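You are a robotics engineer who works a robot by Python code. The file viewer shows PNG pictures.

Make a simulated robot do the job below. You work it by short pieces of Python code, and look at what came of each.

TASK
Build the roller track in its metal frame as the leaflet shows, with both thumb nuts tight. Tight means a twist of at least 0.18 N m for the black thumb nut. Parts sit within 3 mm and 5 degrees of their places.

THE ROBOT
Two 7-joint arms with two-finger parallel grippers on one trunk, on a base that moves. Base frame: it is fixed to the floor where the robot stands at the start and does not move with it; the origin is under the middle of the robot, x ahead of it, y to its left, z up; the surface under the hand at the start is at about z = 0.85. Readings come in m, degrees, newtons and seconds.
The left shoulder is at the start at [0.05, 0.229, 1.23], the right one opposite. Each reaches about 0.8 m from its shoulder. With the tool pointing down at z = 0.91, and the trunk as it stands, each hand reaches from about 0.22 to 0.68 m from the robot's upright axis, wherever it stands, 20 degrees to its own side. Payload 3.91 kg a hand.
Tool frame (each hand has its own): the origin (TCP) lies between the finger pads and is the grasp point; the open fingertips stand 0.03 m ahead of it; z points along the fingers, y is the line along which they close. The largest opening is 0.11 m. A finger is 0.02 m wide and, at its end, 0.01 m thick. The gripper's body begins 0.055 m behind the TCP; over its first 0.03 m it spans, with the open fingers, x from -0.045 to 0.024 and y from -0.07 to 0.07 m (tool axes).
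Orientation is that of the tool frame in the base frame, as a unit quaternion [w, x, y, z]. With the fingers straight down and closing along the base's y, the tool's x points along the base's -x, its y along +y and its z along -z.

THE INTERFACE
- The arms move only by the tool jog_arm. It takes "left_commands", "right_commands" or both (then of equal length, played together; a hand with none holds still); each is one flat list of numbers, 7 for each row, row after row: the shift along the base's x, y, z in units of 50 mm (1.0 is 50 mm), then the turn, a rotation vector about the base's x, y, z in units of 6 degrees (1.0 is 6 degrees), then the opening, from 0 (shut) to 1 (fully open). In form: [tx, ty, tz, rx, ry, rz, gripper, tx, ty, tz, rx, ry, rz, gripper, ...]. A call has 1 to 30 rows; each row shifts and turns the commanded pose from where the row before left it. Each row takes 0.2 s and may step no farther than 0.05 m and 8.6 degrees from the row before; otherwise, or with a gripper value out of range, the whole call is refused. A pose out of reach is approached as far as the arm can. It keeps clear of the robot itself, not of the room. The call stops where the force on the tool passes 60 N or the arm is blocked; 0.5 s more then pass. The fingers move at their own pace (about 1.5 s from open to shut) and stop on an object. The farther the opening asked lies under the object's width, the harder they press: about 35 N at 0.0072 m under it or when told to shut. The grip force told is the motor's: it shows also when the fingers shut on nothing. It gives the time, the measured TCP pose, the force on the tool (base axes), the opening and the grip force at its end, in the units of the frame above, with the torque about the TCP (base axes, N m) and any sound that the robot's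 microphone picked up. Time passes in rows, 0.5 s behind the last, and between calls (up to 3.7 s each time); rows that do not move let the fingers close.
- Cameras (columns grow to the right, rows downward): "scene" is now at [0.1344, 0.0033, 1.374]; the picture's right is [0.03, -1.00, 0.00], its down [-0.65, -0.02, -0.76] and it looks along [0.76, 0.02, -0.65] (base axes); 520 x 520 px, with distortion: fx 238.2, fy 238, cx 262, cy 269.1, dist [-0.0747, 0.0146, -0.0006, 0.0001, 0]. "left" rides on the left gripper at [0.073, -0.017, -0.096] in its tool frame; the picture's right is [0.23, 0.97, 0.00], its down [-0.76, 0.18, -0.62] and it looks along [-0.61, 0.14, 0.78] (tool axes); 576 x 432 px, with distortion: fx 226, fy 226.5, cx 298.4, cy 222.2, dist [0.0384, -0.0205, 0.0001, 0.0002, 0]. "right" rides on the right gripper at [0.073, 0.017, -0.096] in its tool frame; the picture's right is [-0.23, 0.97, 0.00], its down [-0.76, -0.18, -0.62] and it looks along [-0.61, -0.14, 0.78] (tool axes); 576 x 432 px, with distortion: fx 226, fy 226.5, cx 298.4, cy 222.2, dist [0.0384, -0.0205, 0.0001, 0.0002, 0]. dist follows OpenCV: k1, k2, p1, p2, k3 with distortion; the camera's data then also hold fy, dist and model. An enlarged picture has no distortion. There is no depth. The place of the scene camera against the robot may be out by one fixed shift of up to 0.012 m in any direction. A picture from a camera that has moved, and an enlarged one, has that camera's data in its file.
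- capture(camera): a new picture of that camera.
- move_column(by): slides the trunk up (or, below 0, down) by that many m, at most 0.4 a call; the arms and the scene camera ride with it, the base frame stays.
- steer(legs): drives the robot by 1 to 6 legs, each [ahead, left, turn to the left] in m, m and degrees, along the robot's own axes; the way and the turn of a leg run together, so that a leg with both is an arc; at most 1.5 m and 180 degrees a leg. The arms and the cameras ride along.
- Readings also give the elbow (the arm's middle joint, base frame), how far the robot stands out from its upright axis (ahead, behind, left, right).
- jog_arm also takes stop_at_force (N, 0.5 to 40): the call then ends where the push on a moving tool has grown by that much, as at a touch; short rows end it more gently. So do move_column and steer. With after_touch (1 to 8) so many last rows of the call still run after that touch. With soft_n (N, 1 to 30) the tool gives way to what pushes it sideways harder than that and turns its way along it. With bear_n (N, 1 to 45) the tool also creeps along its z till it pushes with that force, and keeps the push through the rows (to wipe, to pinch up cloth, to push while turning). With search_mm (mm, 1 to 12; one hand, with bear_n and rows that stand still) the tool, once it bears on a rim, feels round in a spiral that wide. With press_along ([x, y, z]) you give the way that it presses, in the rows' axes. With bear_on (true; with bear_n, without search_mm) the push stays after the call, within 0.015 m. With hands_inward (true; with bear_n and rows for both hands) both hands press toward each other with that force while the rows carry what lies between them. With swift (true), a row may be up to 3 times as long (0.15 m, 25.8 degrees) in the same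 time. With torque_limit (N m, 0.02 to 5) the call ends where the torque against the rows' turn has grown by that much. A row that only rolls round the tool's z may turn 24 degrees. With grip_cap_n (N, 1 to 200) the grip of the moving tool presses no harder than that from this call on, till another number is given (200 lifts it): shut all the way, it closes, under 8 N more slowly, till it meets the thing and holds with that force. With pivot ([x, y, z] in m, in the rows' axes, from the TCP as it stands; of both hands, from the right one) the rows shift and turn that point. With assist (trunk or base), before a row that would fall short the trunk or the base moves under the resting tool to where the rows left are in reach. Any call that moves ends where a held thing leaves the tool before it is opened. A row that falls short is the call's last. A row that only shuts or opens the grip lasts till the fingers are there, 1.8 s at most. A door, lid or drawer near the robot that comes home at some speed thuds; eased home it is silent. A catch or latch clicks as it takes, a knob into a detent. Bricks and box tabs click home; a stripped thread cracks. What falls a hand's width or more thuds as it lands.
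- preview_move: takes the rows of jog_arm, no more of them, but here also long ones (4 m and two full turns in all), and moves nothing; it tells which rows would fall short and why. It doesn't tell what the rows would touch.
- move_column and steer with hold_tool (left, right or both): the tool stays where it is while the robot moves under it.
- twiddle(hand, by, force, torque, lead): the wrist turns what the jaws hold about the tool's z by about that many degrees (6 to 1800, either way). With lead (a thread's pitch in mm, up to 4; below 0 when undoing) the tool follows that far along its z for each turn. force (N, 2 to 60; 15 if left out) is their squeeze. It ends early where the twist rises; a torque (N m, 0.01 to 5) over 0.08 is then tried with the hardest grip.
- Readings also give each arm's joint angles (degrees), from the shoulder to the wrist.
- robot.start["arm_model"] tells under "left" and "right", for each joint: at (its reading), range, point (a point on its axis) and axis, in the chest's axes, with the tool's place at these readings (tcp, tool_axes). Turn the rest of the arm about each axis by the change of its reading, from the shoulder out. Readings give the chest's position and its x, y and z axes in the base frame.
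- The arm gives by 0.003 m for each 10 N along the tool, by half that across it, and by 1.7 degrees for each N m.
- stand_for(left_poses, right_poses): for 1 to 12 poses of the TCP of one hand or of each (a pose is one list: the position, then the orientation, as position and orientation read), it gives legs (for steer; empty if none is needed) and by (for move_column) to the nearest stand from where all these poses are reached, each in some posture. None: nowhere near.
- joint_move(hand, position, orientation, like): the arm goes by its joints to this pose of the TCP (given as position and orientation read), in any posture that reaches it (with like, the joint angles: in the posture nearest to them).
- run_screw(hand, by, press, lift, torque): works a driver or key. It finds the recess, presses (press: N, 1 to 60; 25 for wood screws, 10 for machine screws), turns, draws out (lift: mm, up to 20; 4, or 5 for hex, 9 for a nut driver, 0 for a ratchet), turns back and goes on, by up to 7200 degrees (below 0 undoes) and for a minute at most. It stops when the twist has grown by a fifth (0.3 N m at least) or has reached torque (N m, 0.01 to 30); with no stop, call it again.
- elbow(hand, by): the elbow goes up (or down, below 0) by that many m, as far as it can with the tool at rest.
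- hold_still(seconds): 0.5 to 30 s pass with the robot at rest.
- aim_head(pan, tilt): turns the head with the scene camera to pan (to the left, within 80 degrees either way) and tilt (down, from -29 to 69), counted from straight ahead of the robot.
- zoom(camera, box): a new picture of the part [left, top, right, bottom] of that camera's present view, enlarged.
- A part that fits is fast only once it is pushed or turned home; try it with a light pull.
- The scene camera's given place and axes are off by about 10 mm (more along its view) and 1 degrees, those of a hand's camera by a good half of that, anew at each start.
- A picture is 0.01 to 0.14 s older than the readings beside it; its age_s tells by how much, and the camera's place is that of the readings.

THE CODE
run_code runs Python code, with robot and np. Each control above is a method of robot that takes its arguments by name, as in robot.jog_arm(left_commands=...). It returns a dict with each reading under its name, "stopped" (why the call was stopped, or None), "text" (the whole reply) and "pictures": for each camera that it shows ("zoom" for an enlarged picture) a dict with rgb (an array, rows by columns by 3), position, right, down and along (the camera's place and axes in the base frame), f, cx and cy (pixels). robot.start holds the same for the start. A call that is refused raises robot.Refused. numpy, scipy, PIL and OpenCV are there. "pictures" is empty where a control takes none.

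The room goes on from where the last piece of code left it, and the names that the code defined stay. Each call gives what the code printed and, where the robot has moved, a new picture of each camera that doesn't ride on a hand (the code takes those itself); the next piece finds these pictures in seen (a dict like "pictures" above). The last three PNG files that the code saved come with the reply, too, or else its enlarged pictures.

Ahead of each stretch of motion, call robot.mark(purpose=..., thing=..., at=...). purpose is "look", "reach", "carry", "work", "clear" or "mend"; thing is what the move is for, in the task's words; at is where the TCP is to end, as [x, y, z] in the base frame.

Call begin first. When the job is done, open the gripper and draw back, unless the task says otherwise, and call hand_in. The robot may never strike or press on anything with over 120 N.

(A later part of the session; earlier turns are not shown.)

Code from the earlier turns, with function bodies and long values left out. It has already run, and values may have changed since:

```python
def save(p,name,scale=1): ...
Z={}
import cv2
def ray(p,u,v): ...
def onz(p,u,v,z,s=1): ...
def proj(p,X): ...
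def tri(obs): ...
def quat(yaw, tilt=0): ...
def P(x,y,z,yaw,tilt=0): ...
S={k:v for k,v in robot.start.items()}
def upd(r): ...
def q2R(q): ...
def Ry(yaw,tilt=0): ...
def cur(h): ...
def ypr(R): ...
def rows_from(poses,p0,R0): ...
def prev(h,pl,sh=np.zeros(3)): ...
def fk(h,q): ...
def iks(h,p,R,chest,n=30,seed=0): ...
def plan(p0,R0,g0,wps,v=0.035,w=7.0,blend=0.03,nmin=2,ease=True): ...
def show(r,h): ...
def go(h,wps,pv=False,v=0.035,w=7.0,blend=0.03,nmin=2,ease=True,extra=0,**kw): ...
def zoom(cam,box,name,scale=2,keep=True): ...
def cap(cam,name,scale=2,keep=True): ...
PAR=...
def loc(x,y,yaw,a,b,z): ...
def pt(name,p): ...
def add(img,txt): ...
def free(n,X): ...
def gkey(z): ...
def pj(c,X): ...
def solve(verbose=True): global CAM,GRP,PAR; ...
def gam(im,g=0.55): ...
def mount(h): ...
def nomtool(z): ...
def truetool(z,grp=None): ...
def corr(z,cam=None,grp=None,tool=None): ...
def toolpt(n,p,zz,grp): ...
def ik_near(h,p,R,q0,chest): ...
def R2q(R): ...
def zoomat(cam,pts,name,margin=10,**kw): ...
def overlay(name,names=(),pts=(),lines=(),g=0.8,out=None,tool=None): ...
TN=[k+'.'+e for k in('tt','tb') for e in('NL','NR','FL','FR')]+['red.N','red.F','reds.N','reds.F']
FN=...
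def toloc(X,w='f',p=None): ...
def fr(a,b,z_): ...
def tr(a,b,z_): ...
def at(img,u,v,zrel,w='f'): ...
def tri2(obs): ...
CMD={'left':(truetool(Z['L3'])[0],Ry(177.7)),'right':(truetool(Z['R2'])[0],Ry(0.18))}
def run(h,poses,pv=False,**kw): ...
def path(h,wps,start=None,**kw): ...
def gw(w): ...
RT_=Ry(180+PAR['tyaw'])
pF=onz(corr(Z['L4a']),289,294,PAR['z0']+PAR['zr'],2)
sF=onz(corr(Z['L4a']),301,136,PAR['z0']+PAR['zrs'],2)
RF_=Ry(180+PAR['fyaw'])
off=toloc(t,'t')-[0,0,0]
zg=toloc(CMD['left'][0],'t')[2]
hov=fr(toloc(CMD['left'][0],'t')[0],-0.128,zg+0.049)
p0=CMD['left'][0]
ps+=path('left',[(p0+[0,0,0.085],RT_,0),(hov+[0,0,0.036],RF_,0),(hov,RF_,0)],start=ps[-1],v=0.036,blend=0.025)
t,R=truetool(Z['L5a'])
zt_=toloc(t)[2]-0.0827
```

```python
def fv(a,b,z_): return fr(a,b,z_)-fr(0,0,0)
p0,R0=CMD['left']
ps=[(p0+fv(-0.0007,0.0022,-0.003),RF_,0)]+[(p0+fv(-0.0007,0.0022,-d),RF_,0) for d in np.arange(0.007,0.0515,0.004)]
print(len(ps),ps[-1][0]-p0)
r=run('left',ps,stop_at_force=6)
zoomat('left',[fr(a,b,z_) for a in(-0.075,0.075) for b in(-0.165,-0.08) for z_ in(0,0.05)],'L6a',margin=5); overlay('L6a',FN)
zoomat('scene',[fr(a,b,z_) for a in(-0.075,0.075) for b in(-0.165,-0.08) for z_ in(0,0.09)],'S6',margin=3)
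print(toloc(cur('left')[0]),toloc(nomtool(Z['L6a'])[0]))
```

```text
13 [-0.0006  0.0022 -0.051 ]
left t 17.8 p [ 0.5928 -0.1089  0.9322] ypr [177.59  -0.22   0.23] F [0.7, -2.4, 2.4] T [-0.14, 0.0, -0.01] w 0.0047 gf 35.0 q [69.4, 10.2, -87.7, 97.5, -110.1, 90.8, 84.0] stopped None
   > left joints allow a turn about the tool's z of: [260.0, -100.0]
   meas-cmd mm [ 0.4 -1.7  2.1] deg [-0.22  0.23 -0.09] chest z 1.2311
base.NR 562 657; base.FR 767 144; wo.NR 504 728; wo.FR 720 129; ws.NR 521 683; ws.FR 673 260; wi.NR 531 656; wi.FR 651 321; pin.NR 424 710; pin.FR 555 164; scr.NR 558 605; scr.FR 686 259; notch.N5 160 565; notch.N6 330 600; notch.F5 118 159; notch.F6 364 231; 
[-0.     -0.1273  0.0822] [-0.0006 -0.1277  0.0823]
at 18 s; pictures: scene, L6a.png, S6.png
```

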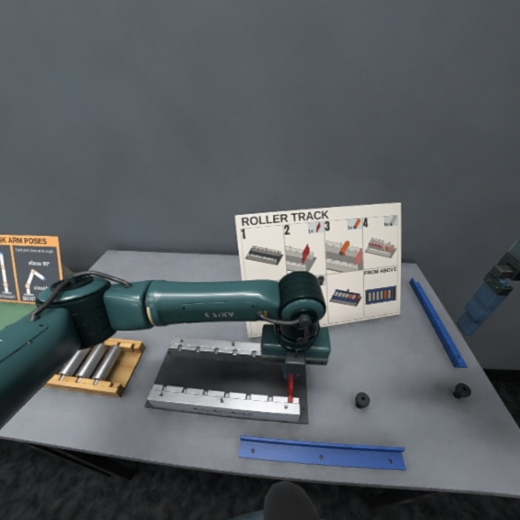

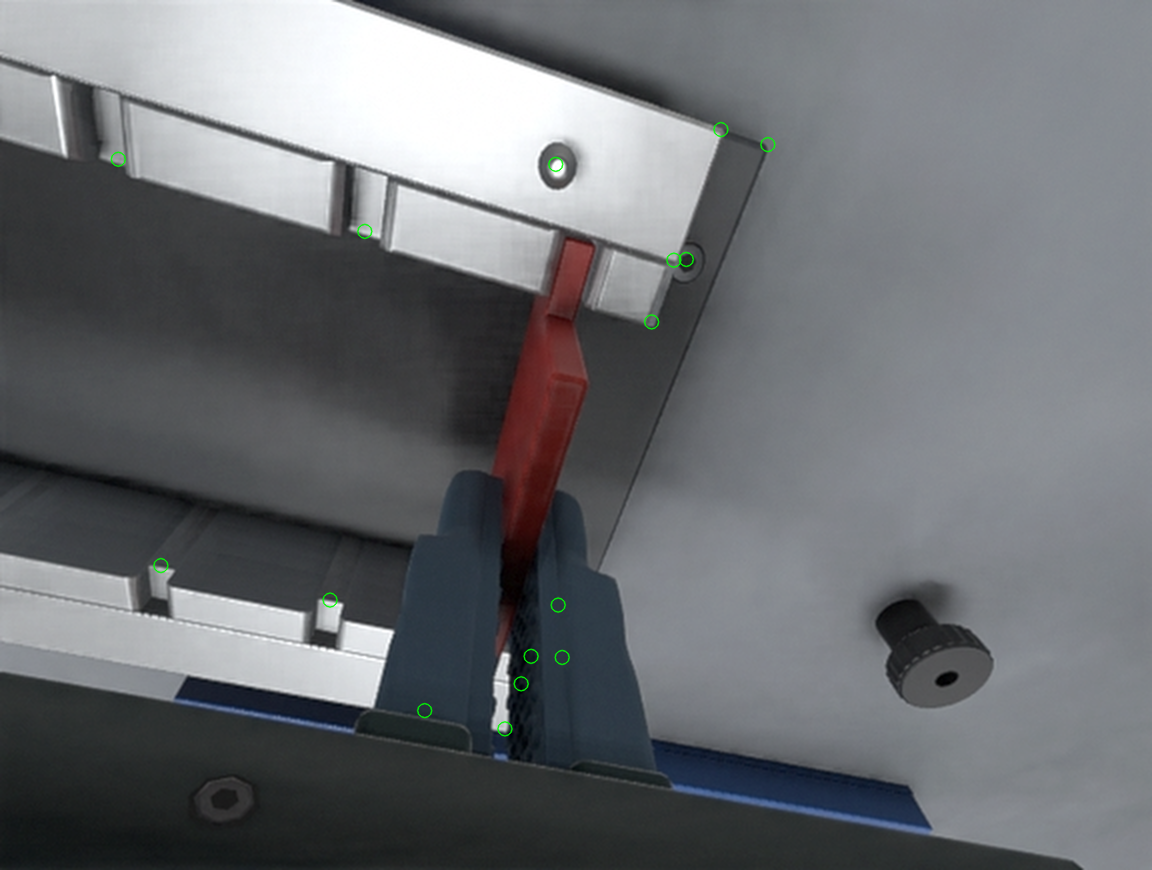

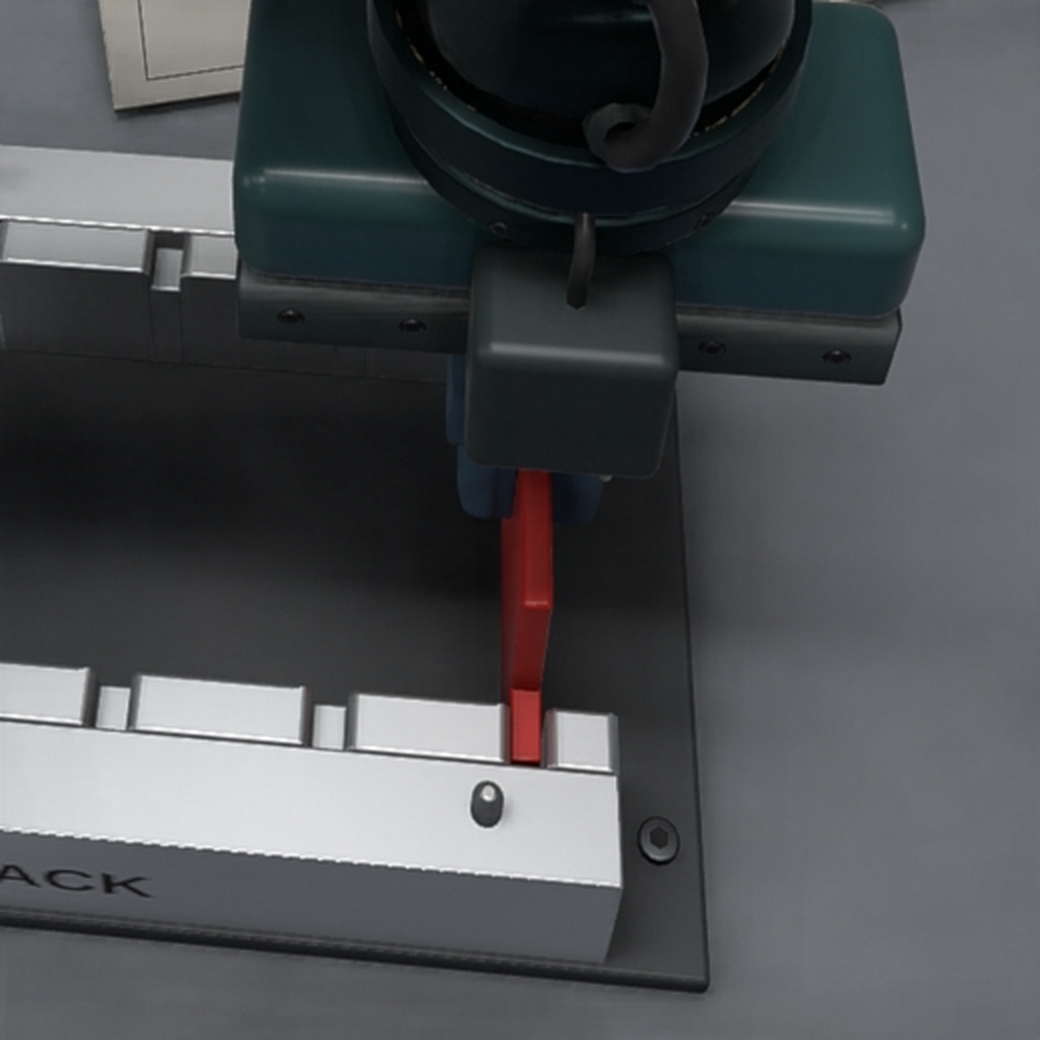

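```python
def ona(img,u,v,a,w='f'):
    c=corr(Z[img]); s=Z[img]['s']; o,d=ray(c,(u+.5)/s-.5,(v+.5)/s-.5); A=toloc(o,w); B=toloc(o+d,w)-A
    return A+B*(a-A[0])/B[0]
print('plate top',ona('L6a',569,378,0.0384),ona('S6',537,603,-0.0384),'shoulder',ona('S6',526,690,-0.0384))
for u,v in[(252,120),(407,158),(208,590),(335,612)]: print('roller edge',at('L3a',u,v,0.0225,'t'))
p0,R0=CMD['left']; g1=gw(0.032)
hv=tr(0,0.0775,0.080)
ps=[(p0,R0,gw(0.02))]+path('left',[(p0+[0,0,0.03],R0,g1)],start=(p0,R0,gw(0.02)),v=0.016,ease=False)
ps+=path('left',[(p0+[0,0,0.062],R0,g1),(hv+[0,0,0.045],RT_,g1),(hv,RT_,g1)],start=ps[-1],v=0.042,blend=0.025)
run('left',ps,pv=True)
robot.mark(purpose="clear",thing="red plate",at=[float(x) for x in ps[2][0]])
robot.mark(purpose="reach",thing="orange roller",at=[float(x) for x in tr(0,0.0775,0.0445)])
r=run('left',ps)
zoomat('left',[tr(a,b,z_) for a in(-0.062,0.062) for b in(0.0,0.145) for z_ in(0,0.03)],'L7a',margin=5)
def rollerlines(f,b,zc,a0=0,r=0.0125,L=0.04,al=0.051):
    return [(f(a0-al,b,zc+0.0025),f(a0-L,b,zc+0.0025)),(f(a0+al,b,zc+0.0025),f(a0+L,b,zc+0.0025))]+[(f(a0+s*L,b+r*np.cos(t),zc+r*np.sin(t)),f(a0+s*L,b+r*np.cos(t+.26),zc+r*np.sin(t+.26))) for s in(-1,1) for t in np.arange(0,3.1,.26)]
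overlay('L7a',TN,lines=sum([rollerlines(tr,b,0.0225) for b in(0.0355,0.0775,0.1195)],[]))
print(toloc(cur('left')[0],'t'),toloc(nomtool(Z['L7a'])[0],'t'))
```

```text
plate top [ 0.0384 -0.1274  0.0783] [-0.0384 -0.1271  0.0794] shoulder [-0.0384 -0.1276  0.0416]
roller edge [ 0.0387 -0.0772  0.0225]
roller edge [ 0.0398 -0.102   0.0225]
roller edge [-0.0421 -0.0772  0.0225]
roller edge [-0.0403 -0.1027  0.0225]
21 rows every row is in reach
left t 23.6 p [0.6141 0.464  0.9307] ypr [177.59  -0.23   0.  ] F [0.1, 0.1, -0.8] T [-0.02, 0.0, 0.03] w 0.032 gf 0.0 q [59.8, 81.2, -75.3, 84.4, -93.0, 74.7, 0.4] stopped None
   > left joints allow a turn about the tool's z of: [170.0, -170.0]
   meas-cmd mm [-2.2 -1.3  0.7] deg [ 0.    0.23 -0.12] chest z 1.2311
tt.NL 147 717; tt.FL 123 26; tb.NL 184 658; tb.NR 1117 856; tb.FL 184 42; 
[-0.0022  0.0761  0.0807] [-0.0016  0.0759  0.0808]
at 24 s; pictures: scene, L7a.png
```

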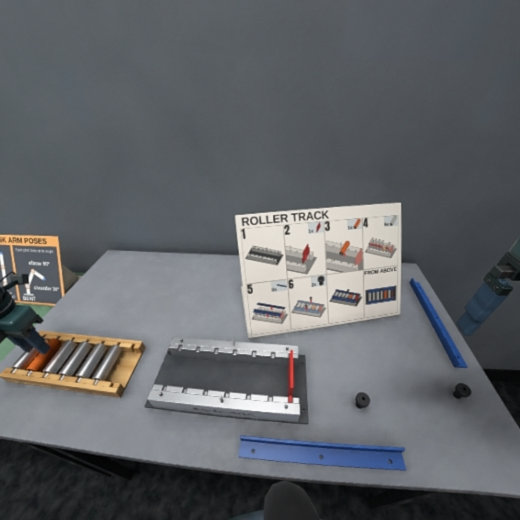

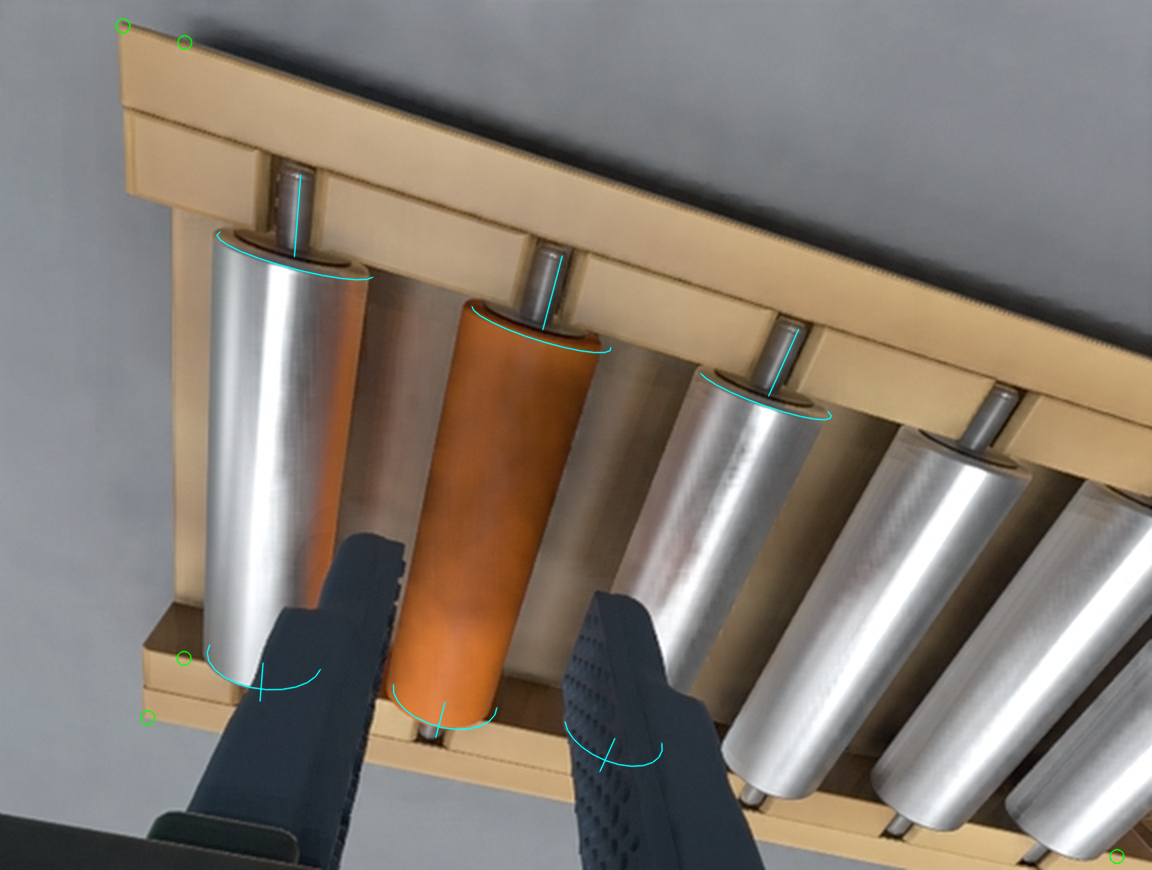

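```python
def tv(a,b,z_): return tr(a,b,z_)-tr(0,0,0)
def rebase(h,img):
    CMD[h]=(truetool(Z[img])[0],CMD[h][1])
add('L7a','tt.FL 120 20;tt.NL 143 717'); solve(False); rebase('left','L7a')
print(toloc(CMD['left'][0],'t'))
for u,v in[(297,168),(554,249),(794,322),(1008,389)]: print('axle end',at('L7a',u,v,0.0245,'t'))
for u,v in[(466,303),(604,338),(386,695),(492,712)]: print('edge',at('L7a',u,v,0.0225,'t'))
```

```text
[-0.002   0.0755  0.0805]
axle end [0.0512 0.1198 0.0245]
axle end [0.0512 0.0787 0.0245]
axle end [0.0514 0.0363 0.0245]
axle end [ 0.0514 -0.0054  0.0245]
edge [0.0399 0.0907 0.0225]
edge [0.0407 0.0663 0.0225]
edge [-0.0437  0.0907  0.0225]
edge [-0.042   0.0653  0.0225]
at 24 s; pictures: none, as the robot has not moved
```

```python
NB=[PAR['n0']-i*PAR['pit'] for i in range(6)]; print(NB)
def grip_here(h,g,**kw):
    return run(h,[(CMD[h][0],CMD[h][1],g)],**kw)
def carry_roller(bn,name,bias=(0,0)):
    p0,R0=CMD['left']; hv=fr(bias[0],bn+bias[1],0.082)
    ps=path('left',[(p0+[0,0,0.03],R0,0)],v=0.016,ease=False)
    ps+=path('left',[(p0+[0,0,0.07],R0,0),(hv+[0,0,0.03],RF_,0),(hv,RF_,0)],start=ps[-1],v=0.04,blend=0.025)
    robot.mark(purpose="carry",thing=name,at=[float(x) for x in fr(0,bn,0.0618)])
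    return run('left',ps)
def look_notch(bn,tag):
    zoomat('left',[fr(a,bn+b,z_) for a in(-0.06,0.075) for b in(-0.05,0.05) for z_ in(0.04,0.06)],'L'+tag,margin=3)
    overlay('L'+tag,FN)
    zoomat('scene',[fr(a,bn+b,z_) for a in(-0.075,0.03) for b in(-0.04,0.04) for z_ in(0.03,0.07)],'S'+tag,margin=3); overlay('S'+tag,FN)
    print('tool loc',toloc(cur('left')[0]),toloc(nomtool(Z['L'+tag])[0]))
gp=tr(0,0.0783,0.0445); p0=CMD['left'][0]
ps=[(tr(0,0.0783,0.074),RT_,g1),(tr(0,0.0783,0.062),RT_,g1),(tr(0,0.0783,0.051),RT_,g1),(gp,RT_,g1),(gp,RT_,0)]
r=run('left',ps)
if not r['stopped'] and 0.021<S['left_gripper_width']<0.027:
    r=carry_roller(NB[4],'orange roller'); look_notch(NB[4],'8')
```

```text
[np.float64(0.11959151264747453), np.float64(0.07766159672872962), np.float64(0.035731680809984706), np.float64(-0.0061982351087602194), np.float64(-0.04812815102750512), np.float64(-0.09005806694625001)]
left t 25.4 p [0.6186 0.4675 0.8949] ypr [177.48  -0.34   0.24] F [-1.0, -2.7, -0.4] T [-0.09, 0.04, 0.01] w 0.0238 gf 35.6 q [60.8, 78.2, -81.7, 79.8, -92.0, 69.3, -1.2] stopped None
   > left joints allow a turn about the tool's z of: [170.0, -170.0]
   meas-cmd mm [2.1 1.2 0.4] deg [-0.22  0.35 -0.24] chest z 1.2325
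left t 29.6 p [ 0.5997 -0.028   0.932 ] ypr [177.48  -0.11   0.12] F [-0.9, 0.6, -0.1] T [-0.04, -0.02, -0.02] w 0.0238 gf 35.0 q [67.8, 24.5, -84.9, 107.2, -110.4, 91.7, 78.9] stopped None
   > left joints allow a turn about the tool's z of: [250.0, -100.0]
   meas-cmd mm [3.6 1.7 0. ] deg [-0.11  0.12 -0.2 ] chest z 1.2288
base.NR 731 738; base.FR 1049 291; wo.NR 713 815; wo.FR 1096 316; ws.NR 743 775; ws.FR 1016 419; wi.NR 762 751; wi.FR 978 469; pin.NR 659 803; pin.FR 962 353; scr.NR 744 691; scr.FR 951 390; stud.N 209 753; stud.F 222 128; notch.N3 93 601; notch.N4 266 636; notch.N5 426 668; notch.N6 576 699; notch.F3 47 196; notch.F4 297 267; notch.F5 521 331; notch.F6 724 389; 
pin.NR 970 764; pin.FR 974 77; stud.N 214 670; stud.F 354 2; notch.N3 51 599; notch.N4 293 620; notch.N5 538 641; notch.N6 787 663; notch.F3 168 148; notch.F4 380 163; notch.F5 595 179; notch.F6 813 196; 
tool loc [ 0.0036 -0.0462  0.082 ] [ 0.0039 -0.0463  0.0828]
at 30 s; pictures: scene, L8.png, S8.png
```

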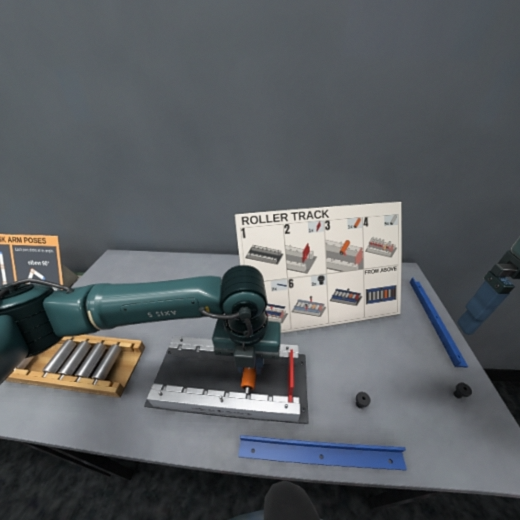

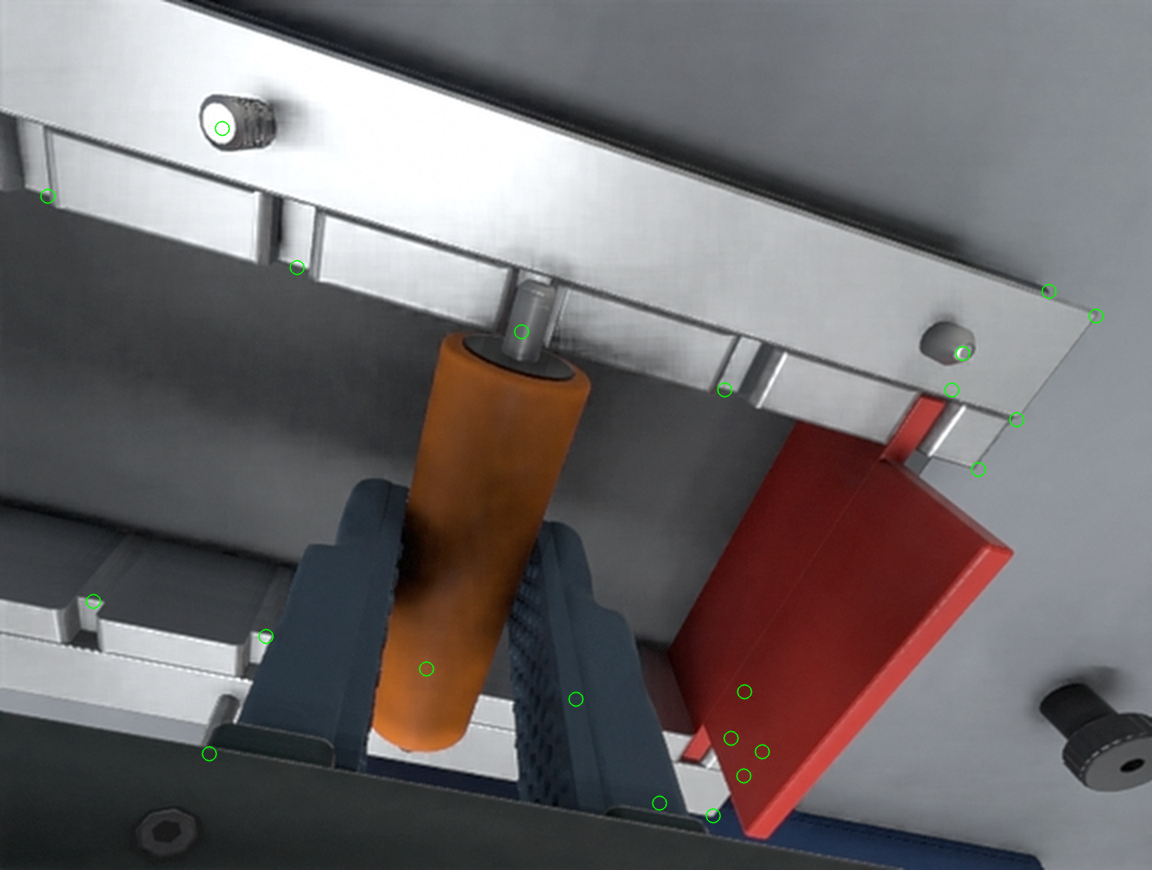

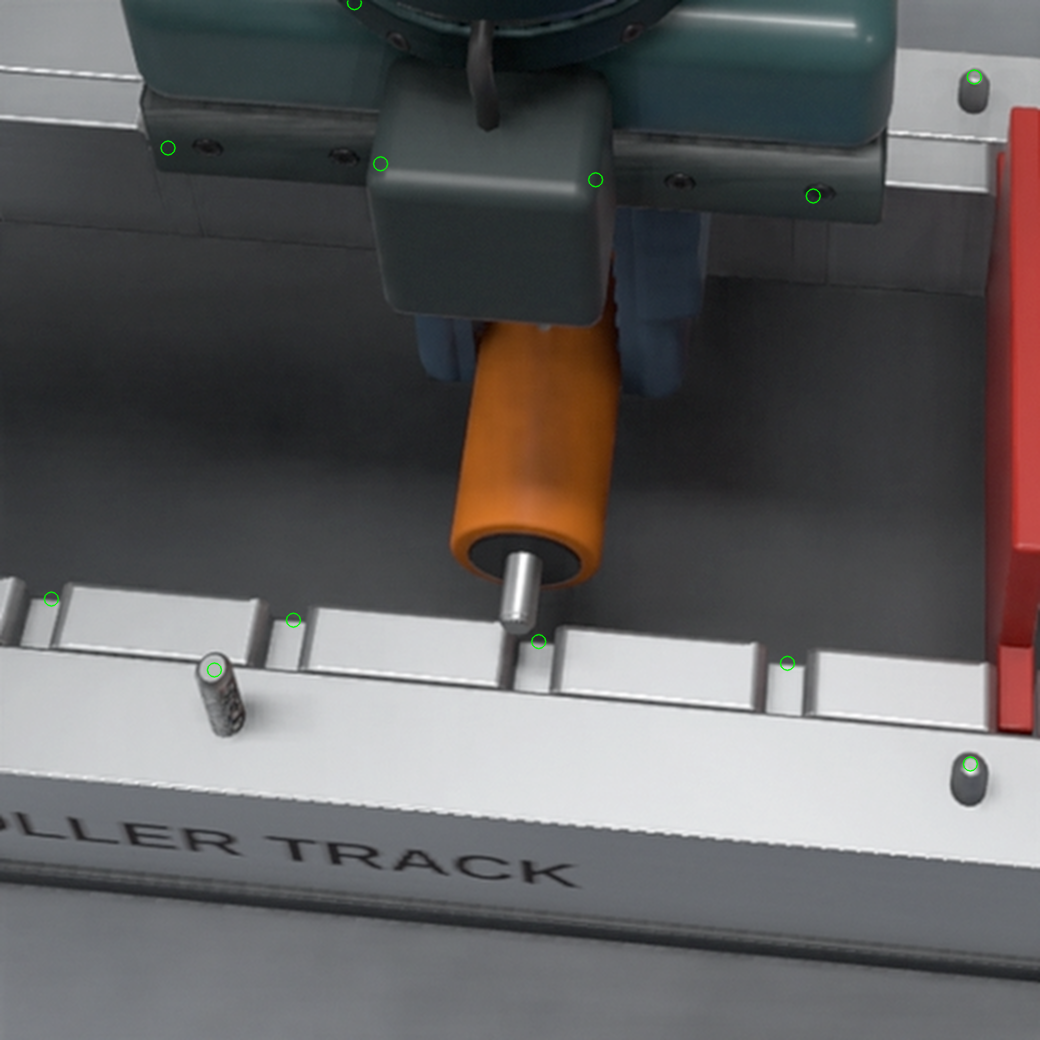

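```python
add('L8','wo.FR 1099 314;ws.FR 1018 418;wi.FR 980 468;pin.FR 963 353;stud.F 219 123;notch.F4 296 265;notch.N3 91 600;nut1 1132 765')
solve(False); print('tool',toloc(truetool(Z['L8'])[0]))
r=upd(robot.hold_still(seconds=1.0)); show(r,'left')
look_notch(NB[4],'9')
def shift(a,b):
    A=cv2.cvtColor(Z[a]['rgb'],cv2.COLOR_RGB2GRAY).astype(np.float32);B=cv2.cvtColor(Z[b]['rgb'],cv2.COLOR_RGB2GRAY).astype(np.float32)
    return cv2.phaseCorrelate(A,B), Z[a]['cx'],Z[b]['cx'],Z[a]['cy'],Z[b]['cy'],Z[a]['f'],Z[b]['f']
print(shift('L8','L9'),shift('S8','S9'))
```

```text
tool [ 0.0035 -0.0466  0.0824]
left t 30.6 p [ 0.5997 -0.0276  0.9319] ypr [177.48  -0.11   0.  ] F [0.0, 0.4, -0.8] T [-0.03, 0.01, -0.01] w 0.0238 gf 35.0 q [67.8, 24.6, -84.9, 107.3, -110.5, 91.7, 78.9] stopped None
base.NR 729 737; base.FR 1048 290; wo.NR 711 815; wo.FR 1097 315; ws.NR 742 775; ws.FR 1017 418; wi.NR 761 751; wi.FR 978 468; pin.NR 658 802; pin.FR 963 352; scr.NR 743 690; scr.FR 951 389; stud.N 207 752; stud.F 222 126; notch.N3 92 600; notch.N4 264 635; notch.N5 425 667; notch.N6 574 698; notch.F3 47 194; notch.F4 296 266; notch.F5 521 330; notch.F6 724 388; 
pin.NR 970 764; pin.FR 974 77; stud.N 214 670; stud.F 354 2; notch.N3 51 599; notch.N4 293 620; notch.N5 539 641; notch.N6 787 663; notch.F3 168 148; notch.F4 381 164; notch.F5 596 180; notch.F6 813 196; 
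tool loc [ 0.0035 -0.0459  0.0818] [ 0.0038 -0.0459  0.0826]
(((-0.8151231824472802, -0.3166851041999621), 0.9689658387502035), 233.5, 231.9, 332.3, 331.5, 335.2, 335.1) (((-0.0862336784361446, -0.05138125647084735), 0.9684096226737987), 344.6, 344.6, -401.4, -401.4, 1336.8, 1336.8)
at 31 s; pictures: scene, L9.png, S9.png
```

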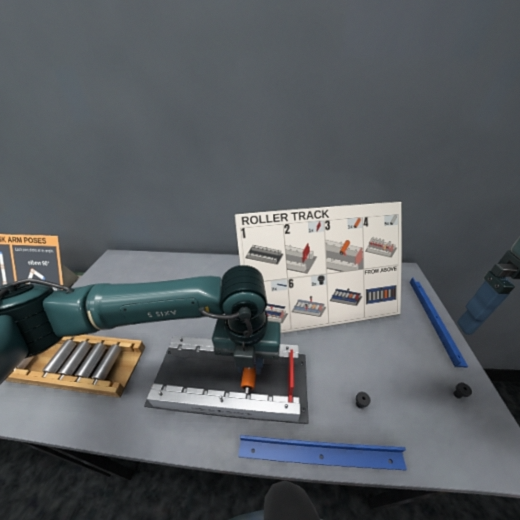

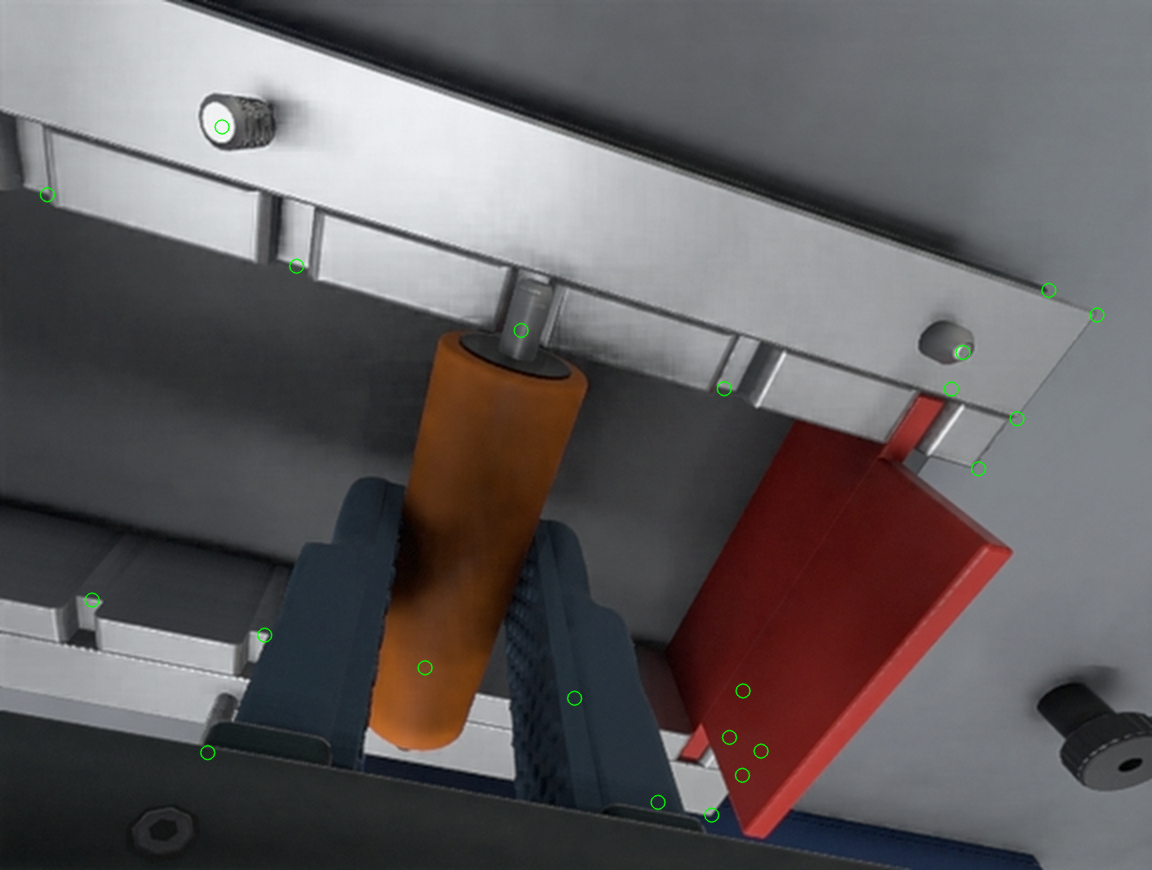

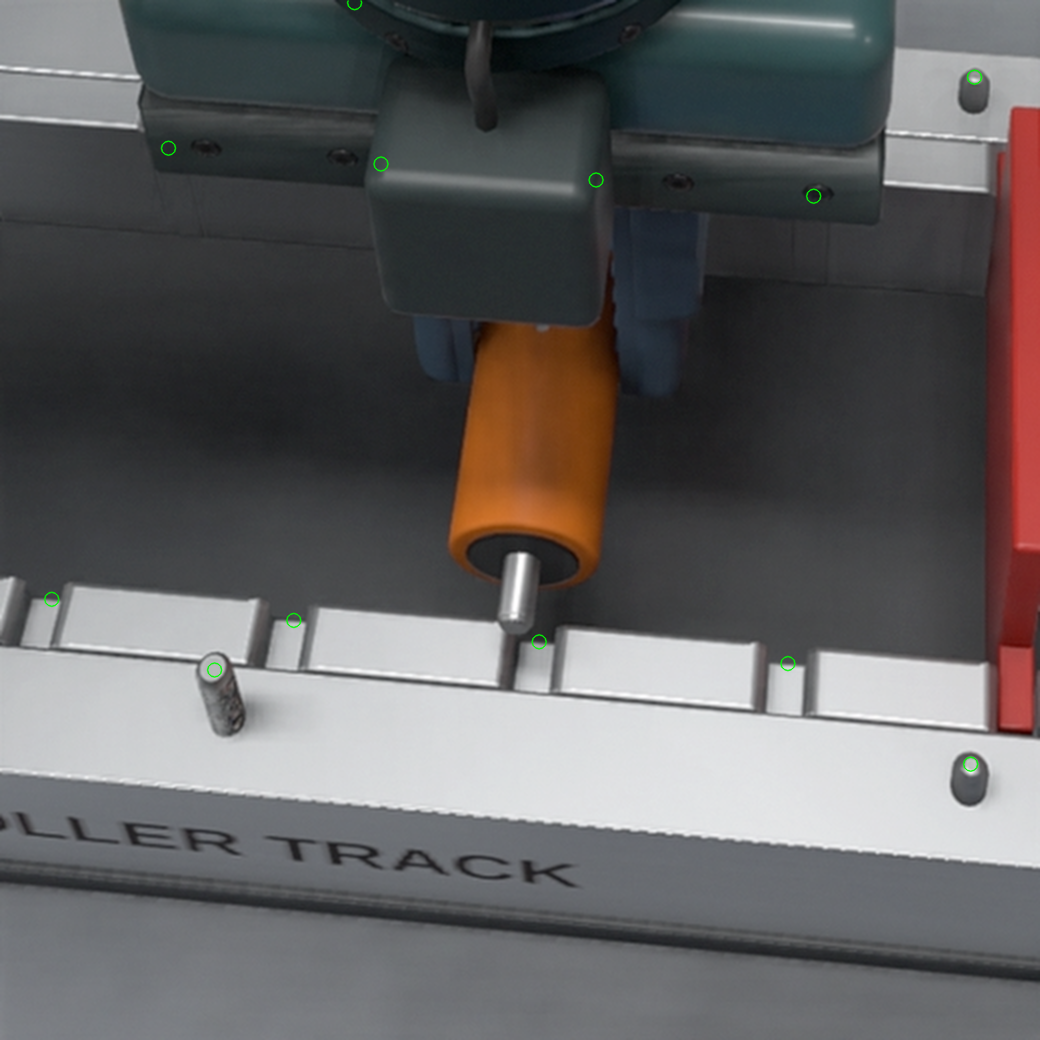

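```python
add('L9','wo.FR 1098 313;ws.FR 1017 417;wi.FR 979 467;pin.FR 962 352;stud.F 218 122;notch.F4 295 264;notch.N3 90 599;nut1 1129 764')
add('S9','pin.NR 970 764;pin.FR 974 77;stud.N 214 668;notch.N3 49 599;notch.N4 291 621;notch.N5 536 642;notch.N6 786 664')
solve(False); t=toloc(truetool(Z['L9'])[0]); print('tool',t)
for zc in(t[2]-0.023,t[2]-0.022,t[2]-0.021):
    print(round(zc,4),'far end',at('L9',536,286,zc),'far face',at('L9',516,355,zc),'near end',at('S9',514,626,zc),'near face',at('S9',522,560,zc))
print('far notch top',at('L9',511,267,PAR['zw']),at('L9',568,284,PAR['zw']),'near',at('S9',500,687,PAR['zw']),at('S9',561,693,PAR['zw']))
```

```text
tool [ 0.0035 -0.0462  0.0824]
0.0594 far end [ 0.0529 -0.0461  0.0594] far face [ 0.0427 -0.0461  0.0594] near end [-0.049  -0.0462  0.0594] near face [-0.0387 -0.0461  0.0594]
0.0604 far end [ 0.053  -0.046   0.0604] far face [ 0.043  -0.046   0.0604] near end [-0.0494 -0.0463  0.0604] near face [-0.0391 -0.0462  0.0604]
0.0614 far end [ 0.0531 -0.0459  0.0614] far face [ 0.0432 -0.0459  0.0614] near end [-0.0498 -0.0465  0.0614] near face [-0.0395 -0.0464  0.0614]
far notch top [ 0.0523 -0.0431  0.0437] [ 0.0523 -0.0533  0.0437] near [-0.0524 -0.0436  0.0437] [-0.0524 -0.0537  0.0437]
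at 31 s; pictures: none, as the robot has not moved
```

```python
def lower_roller(da,db,dz):
    p0,R0=CMD['left']
    ps=[(p0+fv(da,db,-0.002),RF_,0)]+[(p0+fv(da,db,-d),RF_,0) for d in np.linspace(0.0055,dz,6)]
    r=run('left',ps,stop_at_force=5); print('tool loc',toloc(cur('left')[0])); return r
c0=CMD['left']
r=lower_roller(-0.0019,-0.0023,0.0222)
look_notch(NB[4],'10')
```

```text
left t 32.7 p [ 0.5964 -0.0302  0.9138] ypr [177.48  -0.11   0.12] F [0.5, -1.3, 0.1] T [-0.01, 0.02, -0.02] w 0.0238 gf 34.9 q [65.9, 24.2, -86.4, 106.1, -112.6, 89.9, 78.6] stopped stopped in row 7 (left hand): the force on the tool changed by as much as was asked; the commanded pose now lies on the row's line, as far along as the tool got
   > left joints allow a turn about the tool's z of: [250.0, -110.0]
   > stopped in row 7 (left hand): the force on the tool changed by as much as was asked; the commanded pose now lies on the row's line, as far along as the tool got
   meas-cmd mm [2.3 1.8 4. ] deg [-0.11  0.12 -0.2 ] chest z 1.2287
tool loc [ 0.0002 -0.0487  0.0637]
base.NR 701 669; base.FR 1016 261; wo.NR 687 747; wo.FR 1083 285; ws.NR 717 712; ws.FR 996 387; wi.NR 735 691; wi.FR 955 434; pin.NR 639 739; pin.FR 953 323; scr.NR 715 629; scr.FR 919 355; stud.N 213 700; stud.F 195 88; notch.N3 105 554; notch.N4 269 586; notch.N5 421 615; notch.N6 561 642; notch.F3 37 165; notch.F4 289 237; notch.F5 511 300; notch.F6 709 357; 
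pin.NR 970 763; pin.FR 974 76; stud.N 214 668; stud.F 354 1; notch.N3 51 599; notch.N4 293 620; notch.N5 538 641; notch.N6 787 663; notch.F3 168 147; notch.F4 380 163; notch.F5 595 179; notch.F6 813 195; 
tool loc [ 0.0002 -0.0487  0.0637] [ 0.0008 -0.0479  0.0632]
at 33 s; pictures: scene, L10.png, S10.png
```

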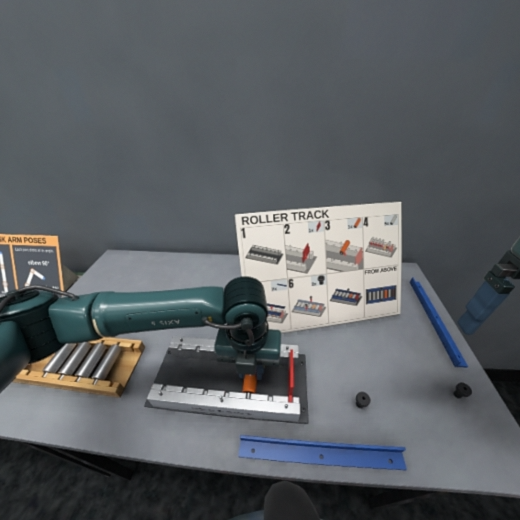

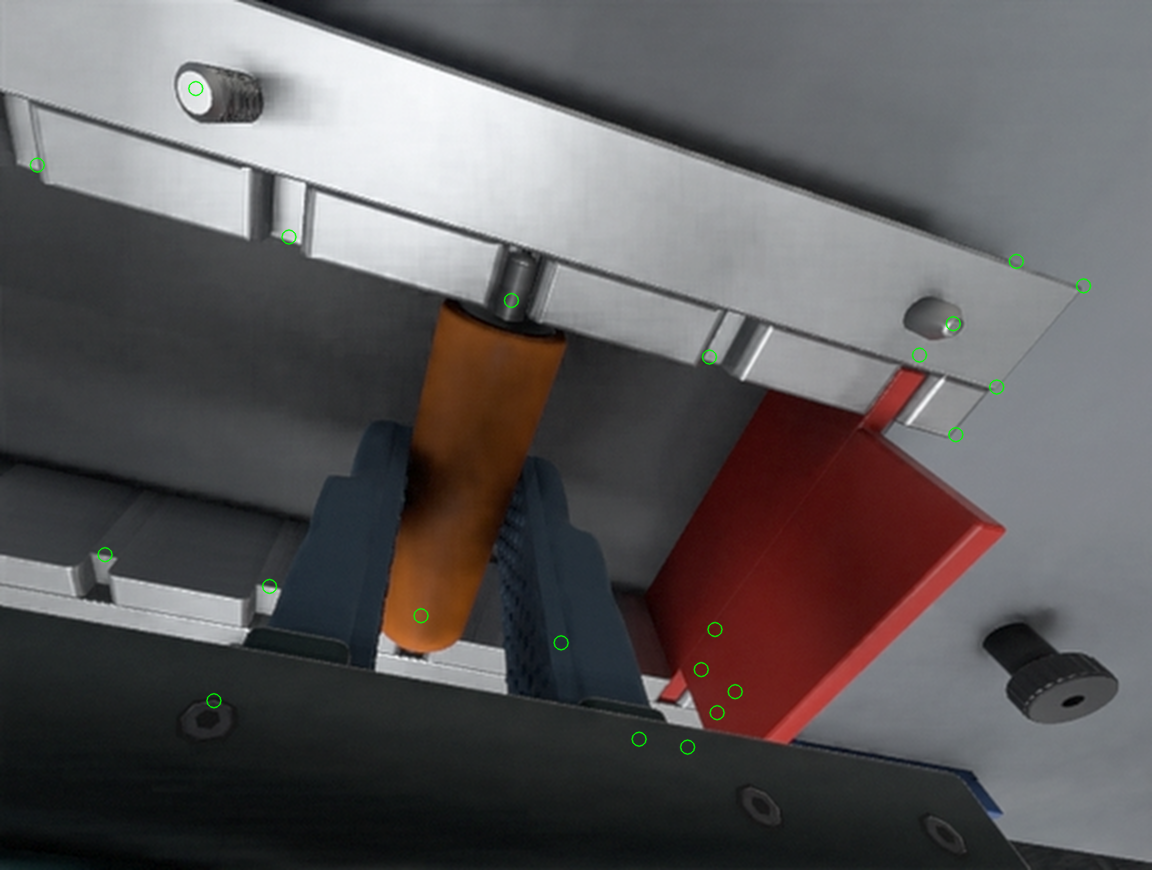

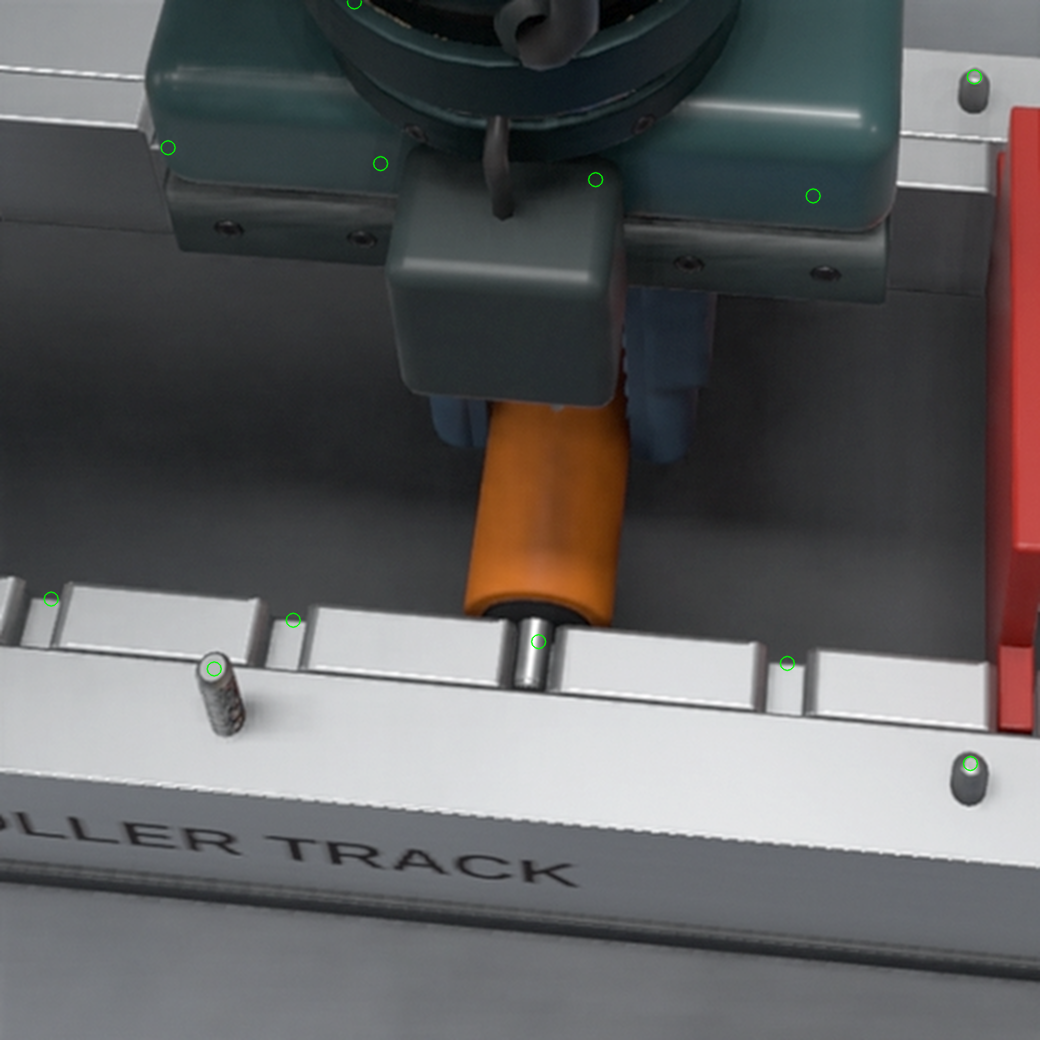

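```python
a=zoomat('left',[fr(a,NB[4]+b,0.043) for a in(0.035,0.06) for b in(-0.015,0.015)],'L10b',margin=1)
b=zoomat('scene',[fr(a,NB[4]+b,0.043) for a in(-0.035,-0.06) for b in(-0.015,0.015)],'S10b',margin=1)
add('L10','wo.FR 1084 287;ws.FR 996 388;wi.FR 955 437;pin.FR 952 326;stud.F 193 93;notch.F4 288 241;notch.N3 104 556;notch.N4 268 588;nut1 1072 701'); solve(False)
print(toloc(truetool(Z['L10'])[0]))
def circ(f,a,b,zc,r,t0=0,t1=2*np.pi,n=24):
    T=np.linspace(t0,t1,n+1); Q=[f(a,b+r*np.cos(t),zc+r*np.sin(t)) for t in T]; return list(zip(Q[:-1],Q[1:]))
a0=-0.001
ln=sum([circ(fr,a0+s*0.0512,NB[4],0.0398,0.0025)+circ(fr,a0+s*0.041,NB[4],0.0398,0.009,0,np.pi) for s in(-1,1)],[])
overlay('L10b',lines=ln); overlay('S10b',lines=ln)
```

```text
[ 0.0011 -0.0479  0.0628]
at 33 s; pictures: L10b.png, S10b.png
```

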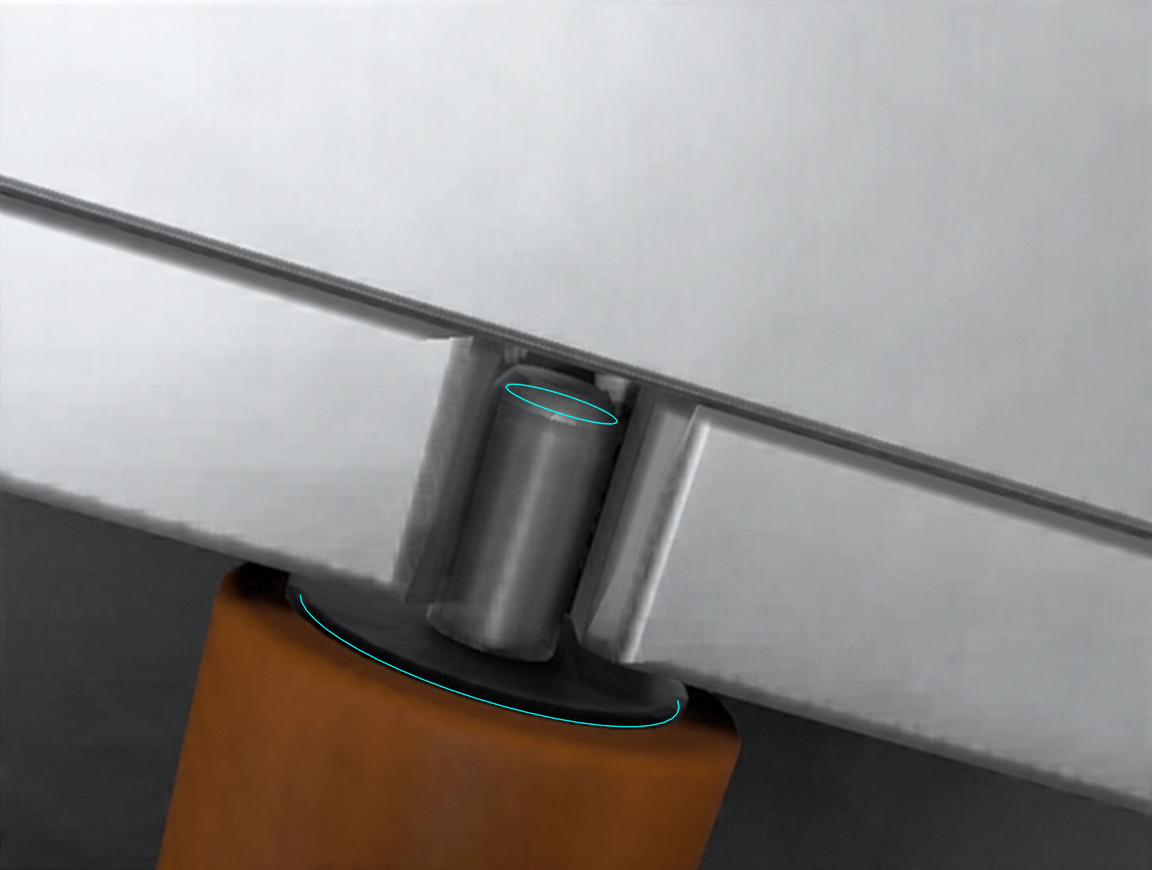

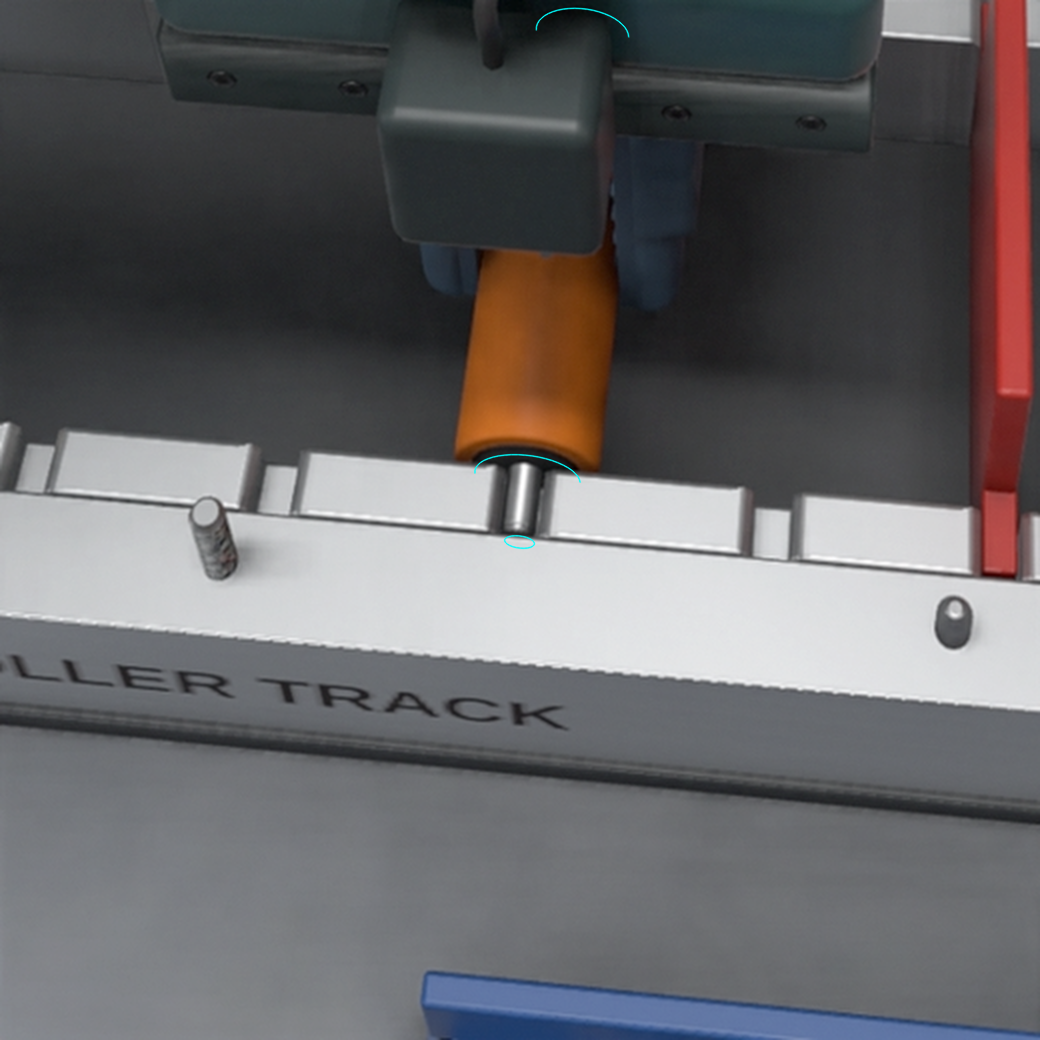

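```python
CMD['left']=(truetool(Z['L10'])[0],RF_)
def release_and_reach(bt,done,gopen=0.031):
    p0,R0=CMD['left']; g0=gw(gopen); gp=tr(0,bt,0.0445)
    robot.mark(purpose="clear",thing=done,at=[float(x) for x in p0+[0,0,0.034]])
    ps=[(p0,R0,g0)]+path('left',[(p0+[0,0,0.03],R0,g0)],start=(p0,R0,g0),v=0.016,ease=False)
    ps+=path('left',[(p0+[0,0,0.062],R0,g1),(gp+[0,0,0.075],RT_,g1),(gp+[0,0,0.034],RT_,g1)],start=ps[-1],v=0.04,blend=0.025)
    ps+=[(gp+[0,0,d],RT_,g1) for d in(0.024,0.013,0.005,0)]
    robot.mark(purpose="reach",thing="steel roller",at=[float(x) for x in gp])
    return run('left',ps)
def look_tray(bt,tag):
    zoomat('left',[tr(a,bt+b,z_) for a in(-0.062,0.065) for b in(-0.05,0.05) for z_ in(0.015,0.03)],'L'+tag,margin=3)
    overlay('L'+tag,TN,lines=rollerlines(tr,bt,0.0225))
    print('tool loc',toloc(cur('left')[0],'t'),toloc(nomtool(Z['L'+tag])[0],'t'))
r=release_and_reach(-0.0903,'orange roller'); look_tray(-0.0903,'11')
zoomat('scene',[fr(a,b,0.04) for a in(-0.075,0.075) for b in(-0.15,0.0)],'S11',margin=3);
```

```text
left t 37.4 p [0.6093 0.2964 0.8954] ypr [177.48   0.     0.  ] F [-0.7, 0.5, 0.2] T [0.01, 0.0, 0.03] w 0.0317 gf 0.0 q [60.1, 72.6, -81.5, 106.1, -104.3, 73.2, 32.3] stopped None
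   > left joints allow a turn about the tool's z of: [200.0, -140.0]
   meas-cmd mm [-0.4 -1.4  0.7] deg [-0.   -0.   -0.24] chest z 1.2286
tt.NR 635 850; tt.FR 962 313; tb.NR 621 773; tb.FR 882 281; red.F 932 630; reds.N 591 866; reds.F 858 390; 
tool loc [-0.0004 -0.0917  0.0452] [-0.0001 -0.0912  0.0441]
at 37 s; pictures: scene, L11.png, S11.png
```

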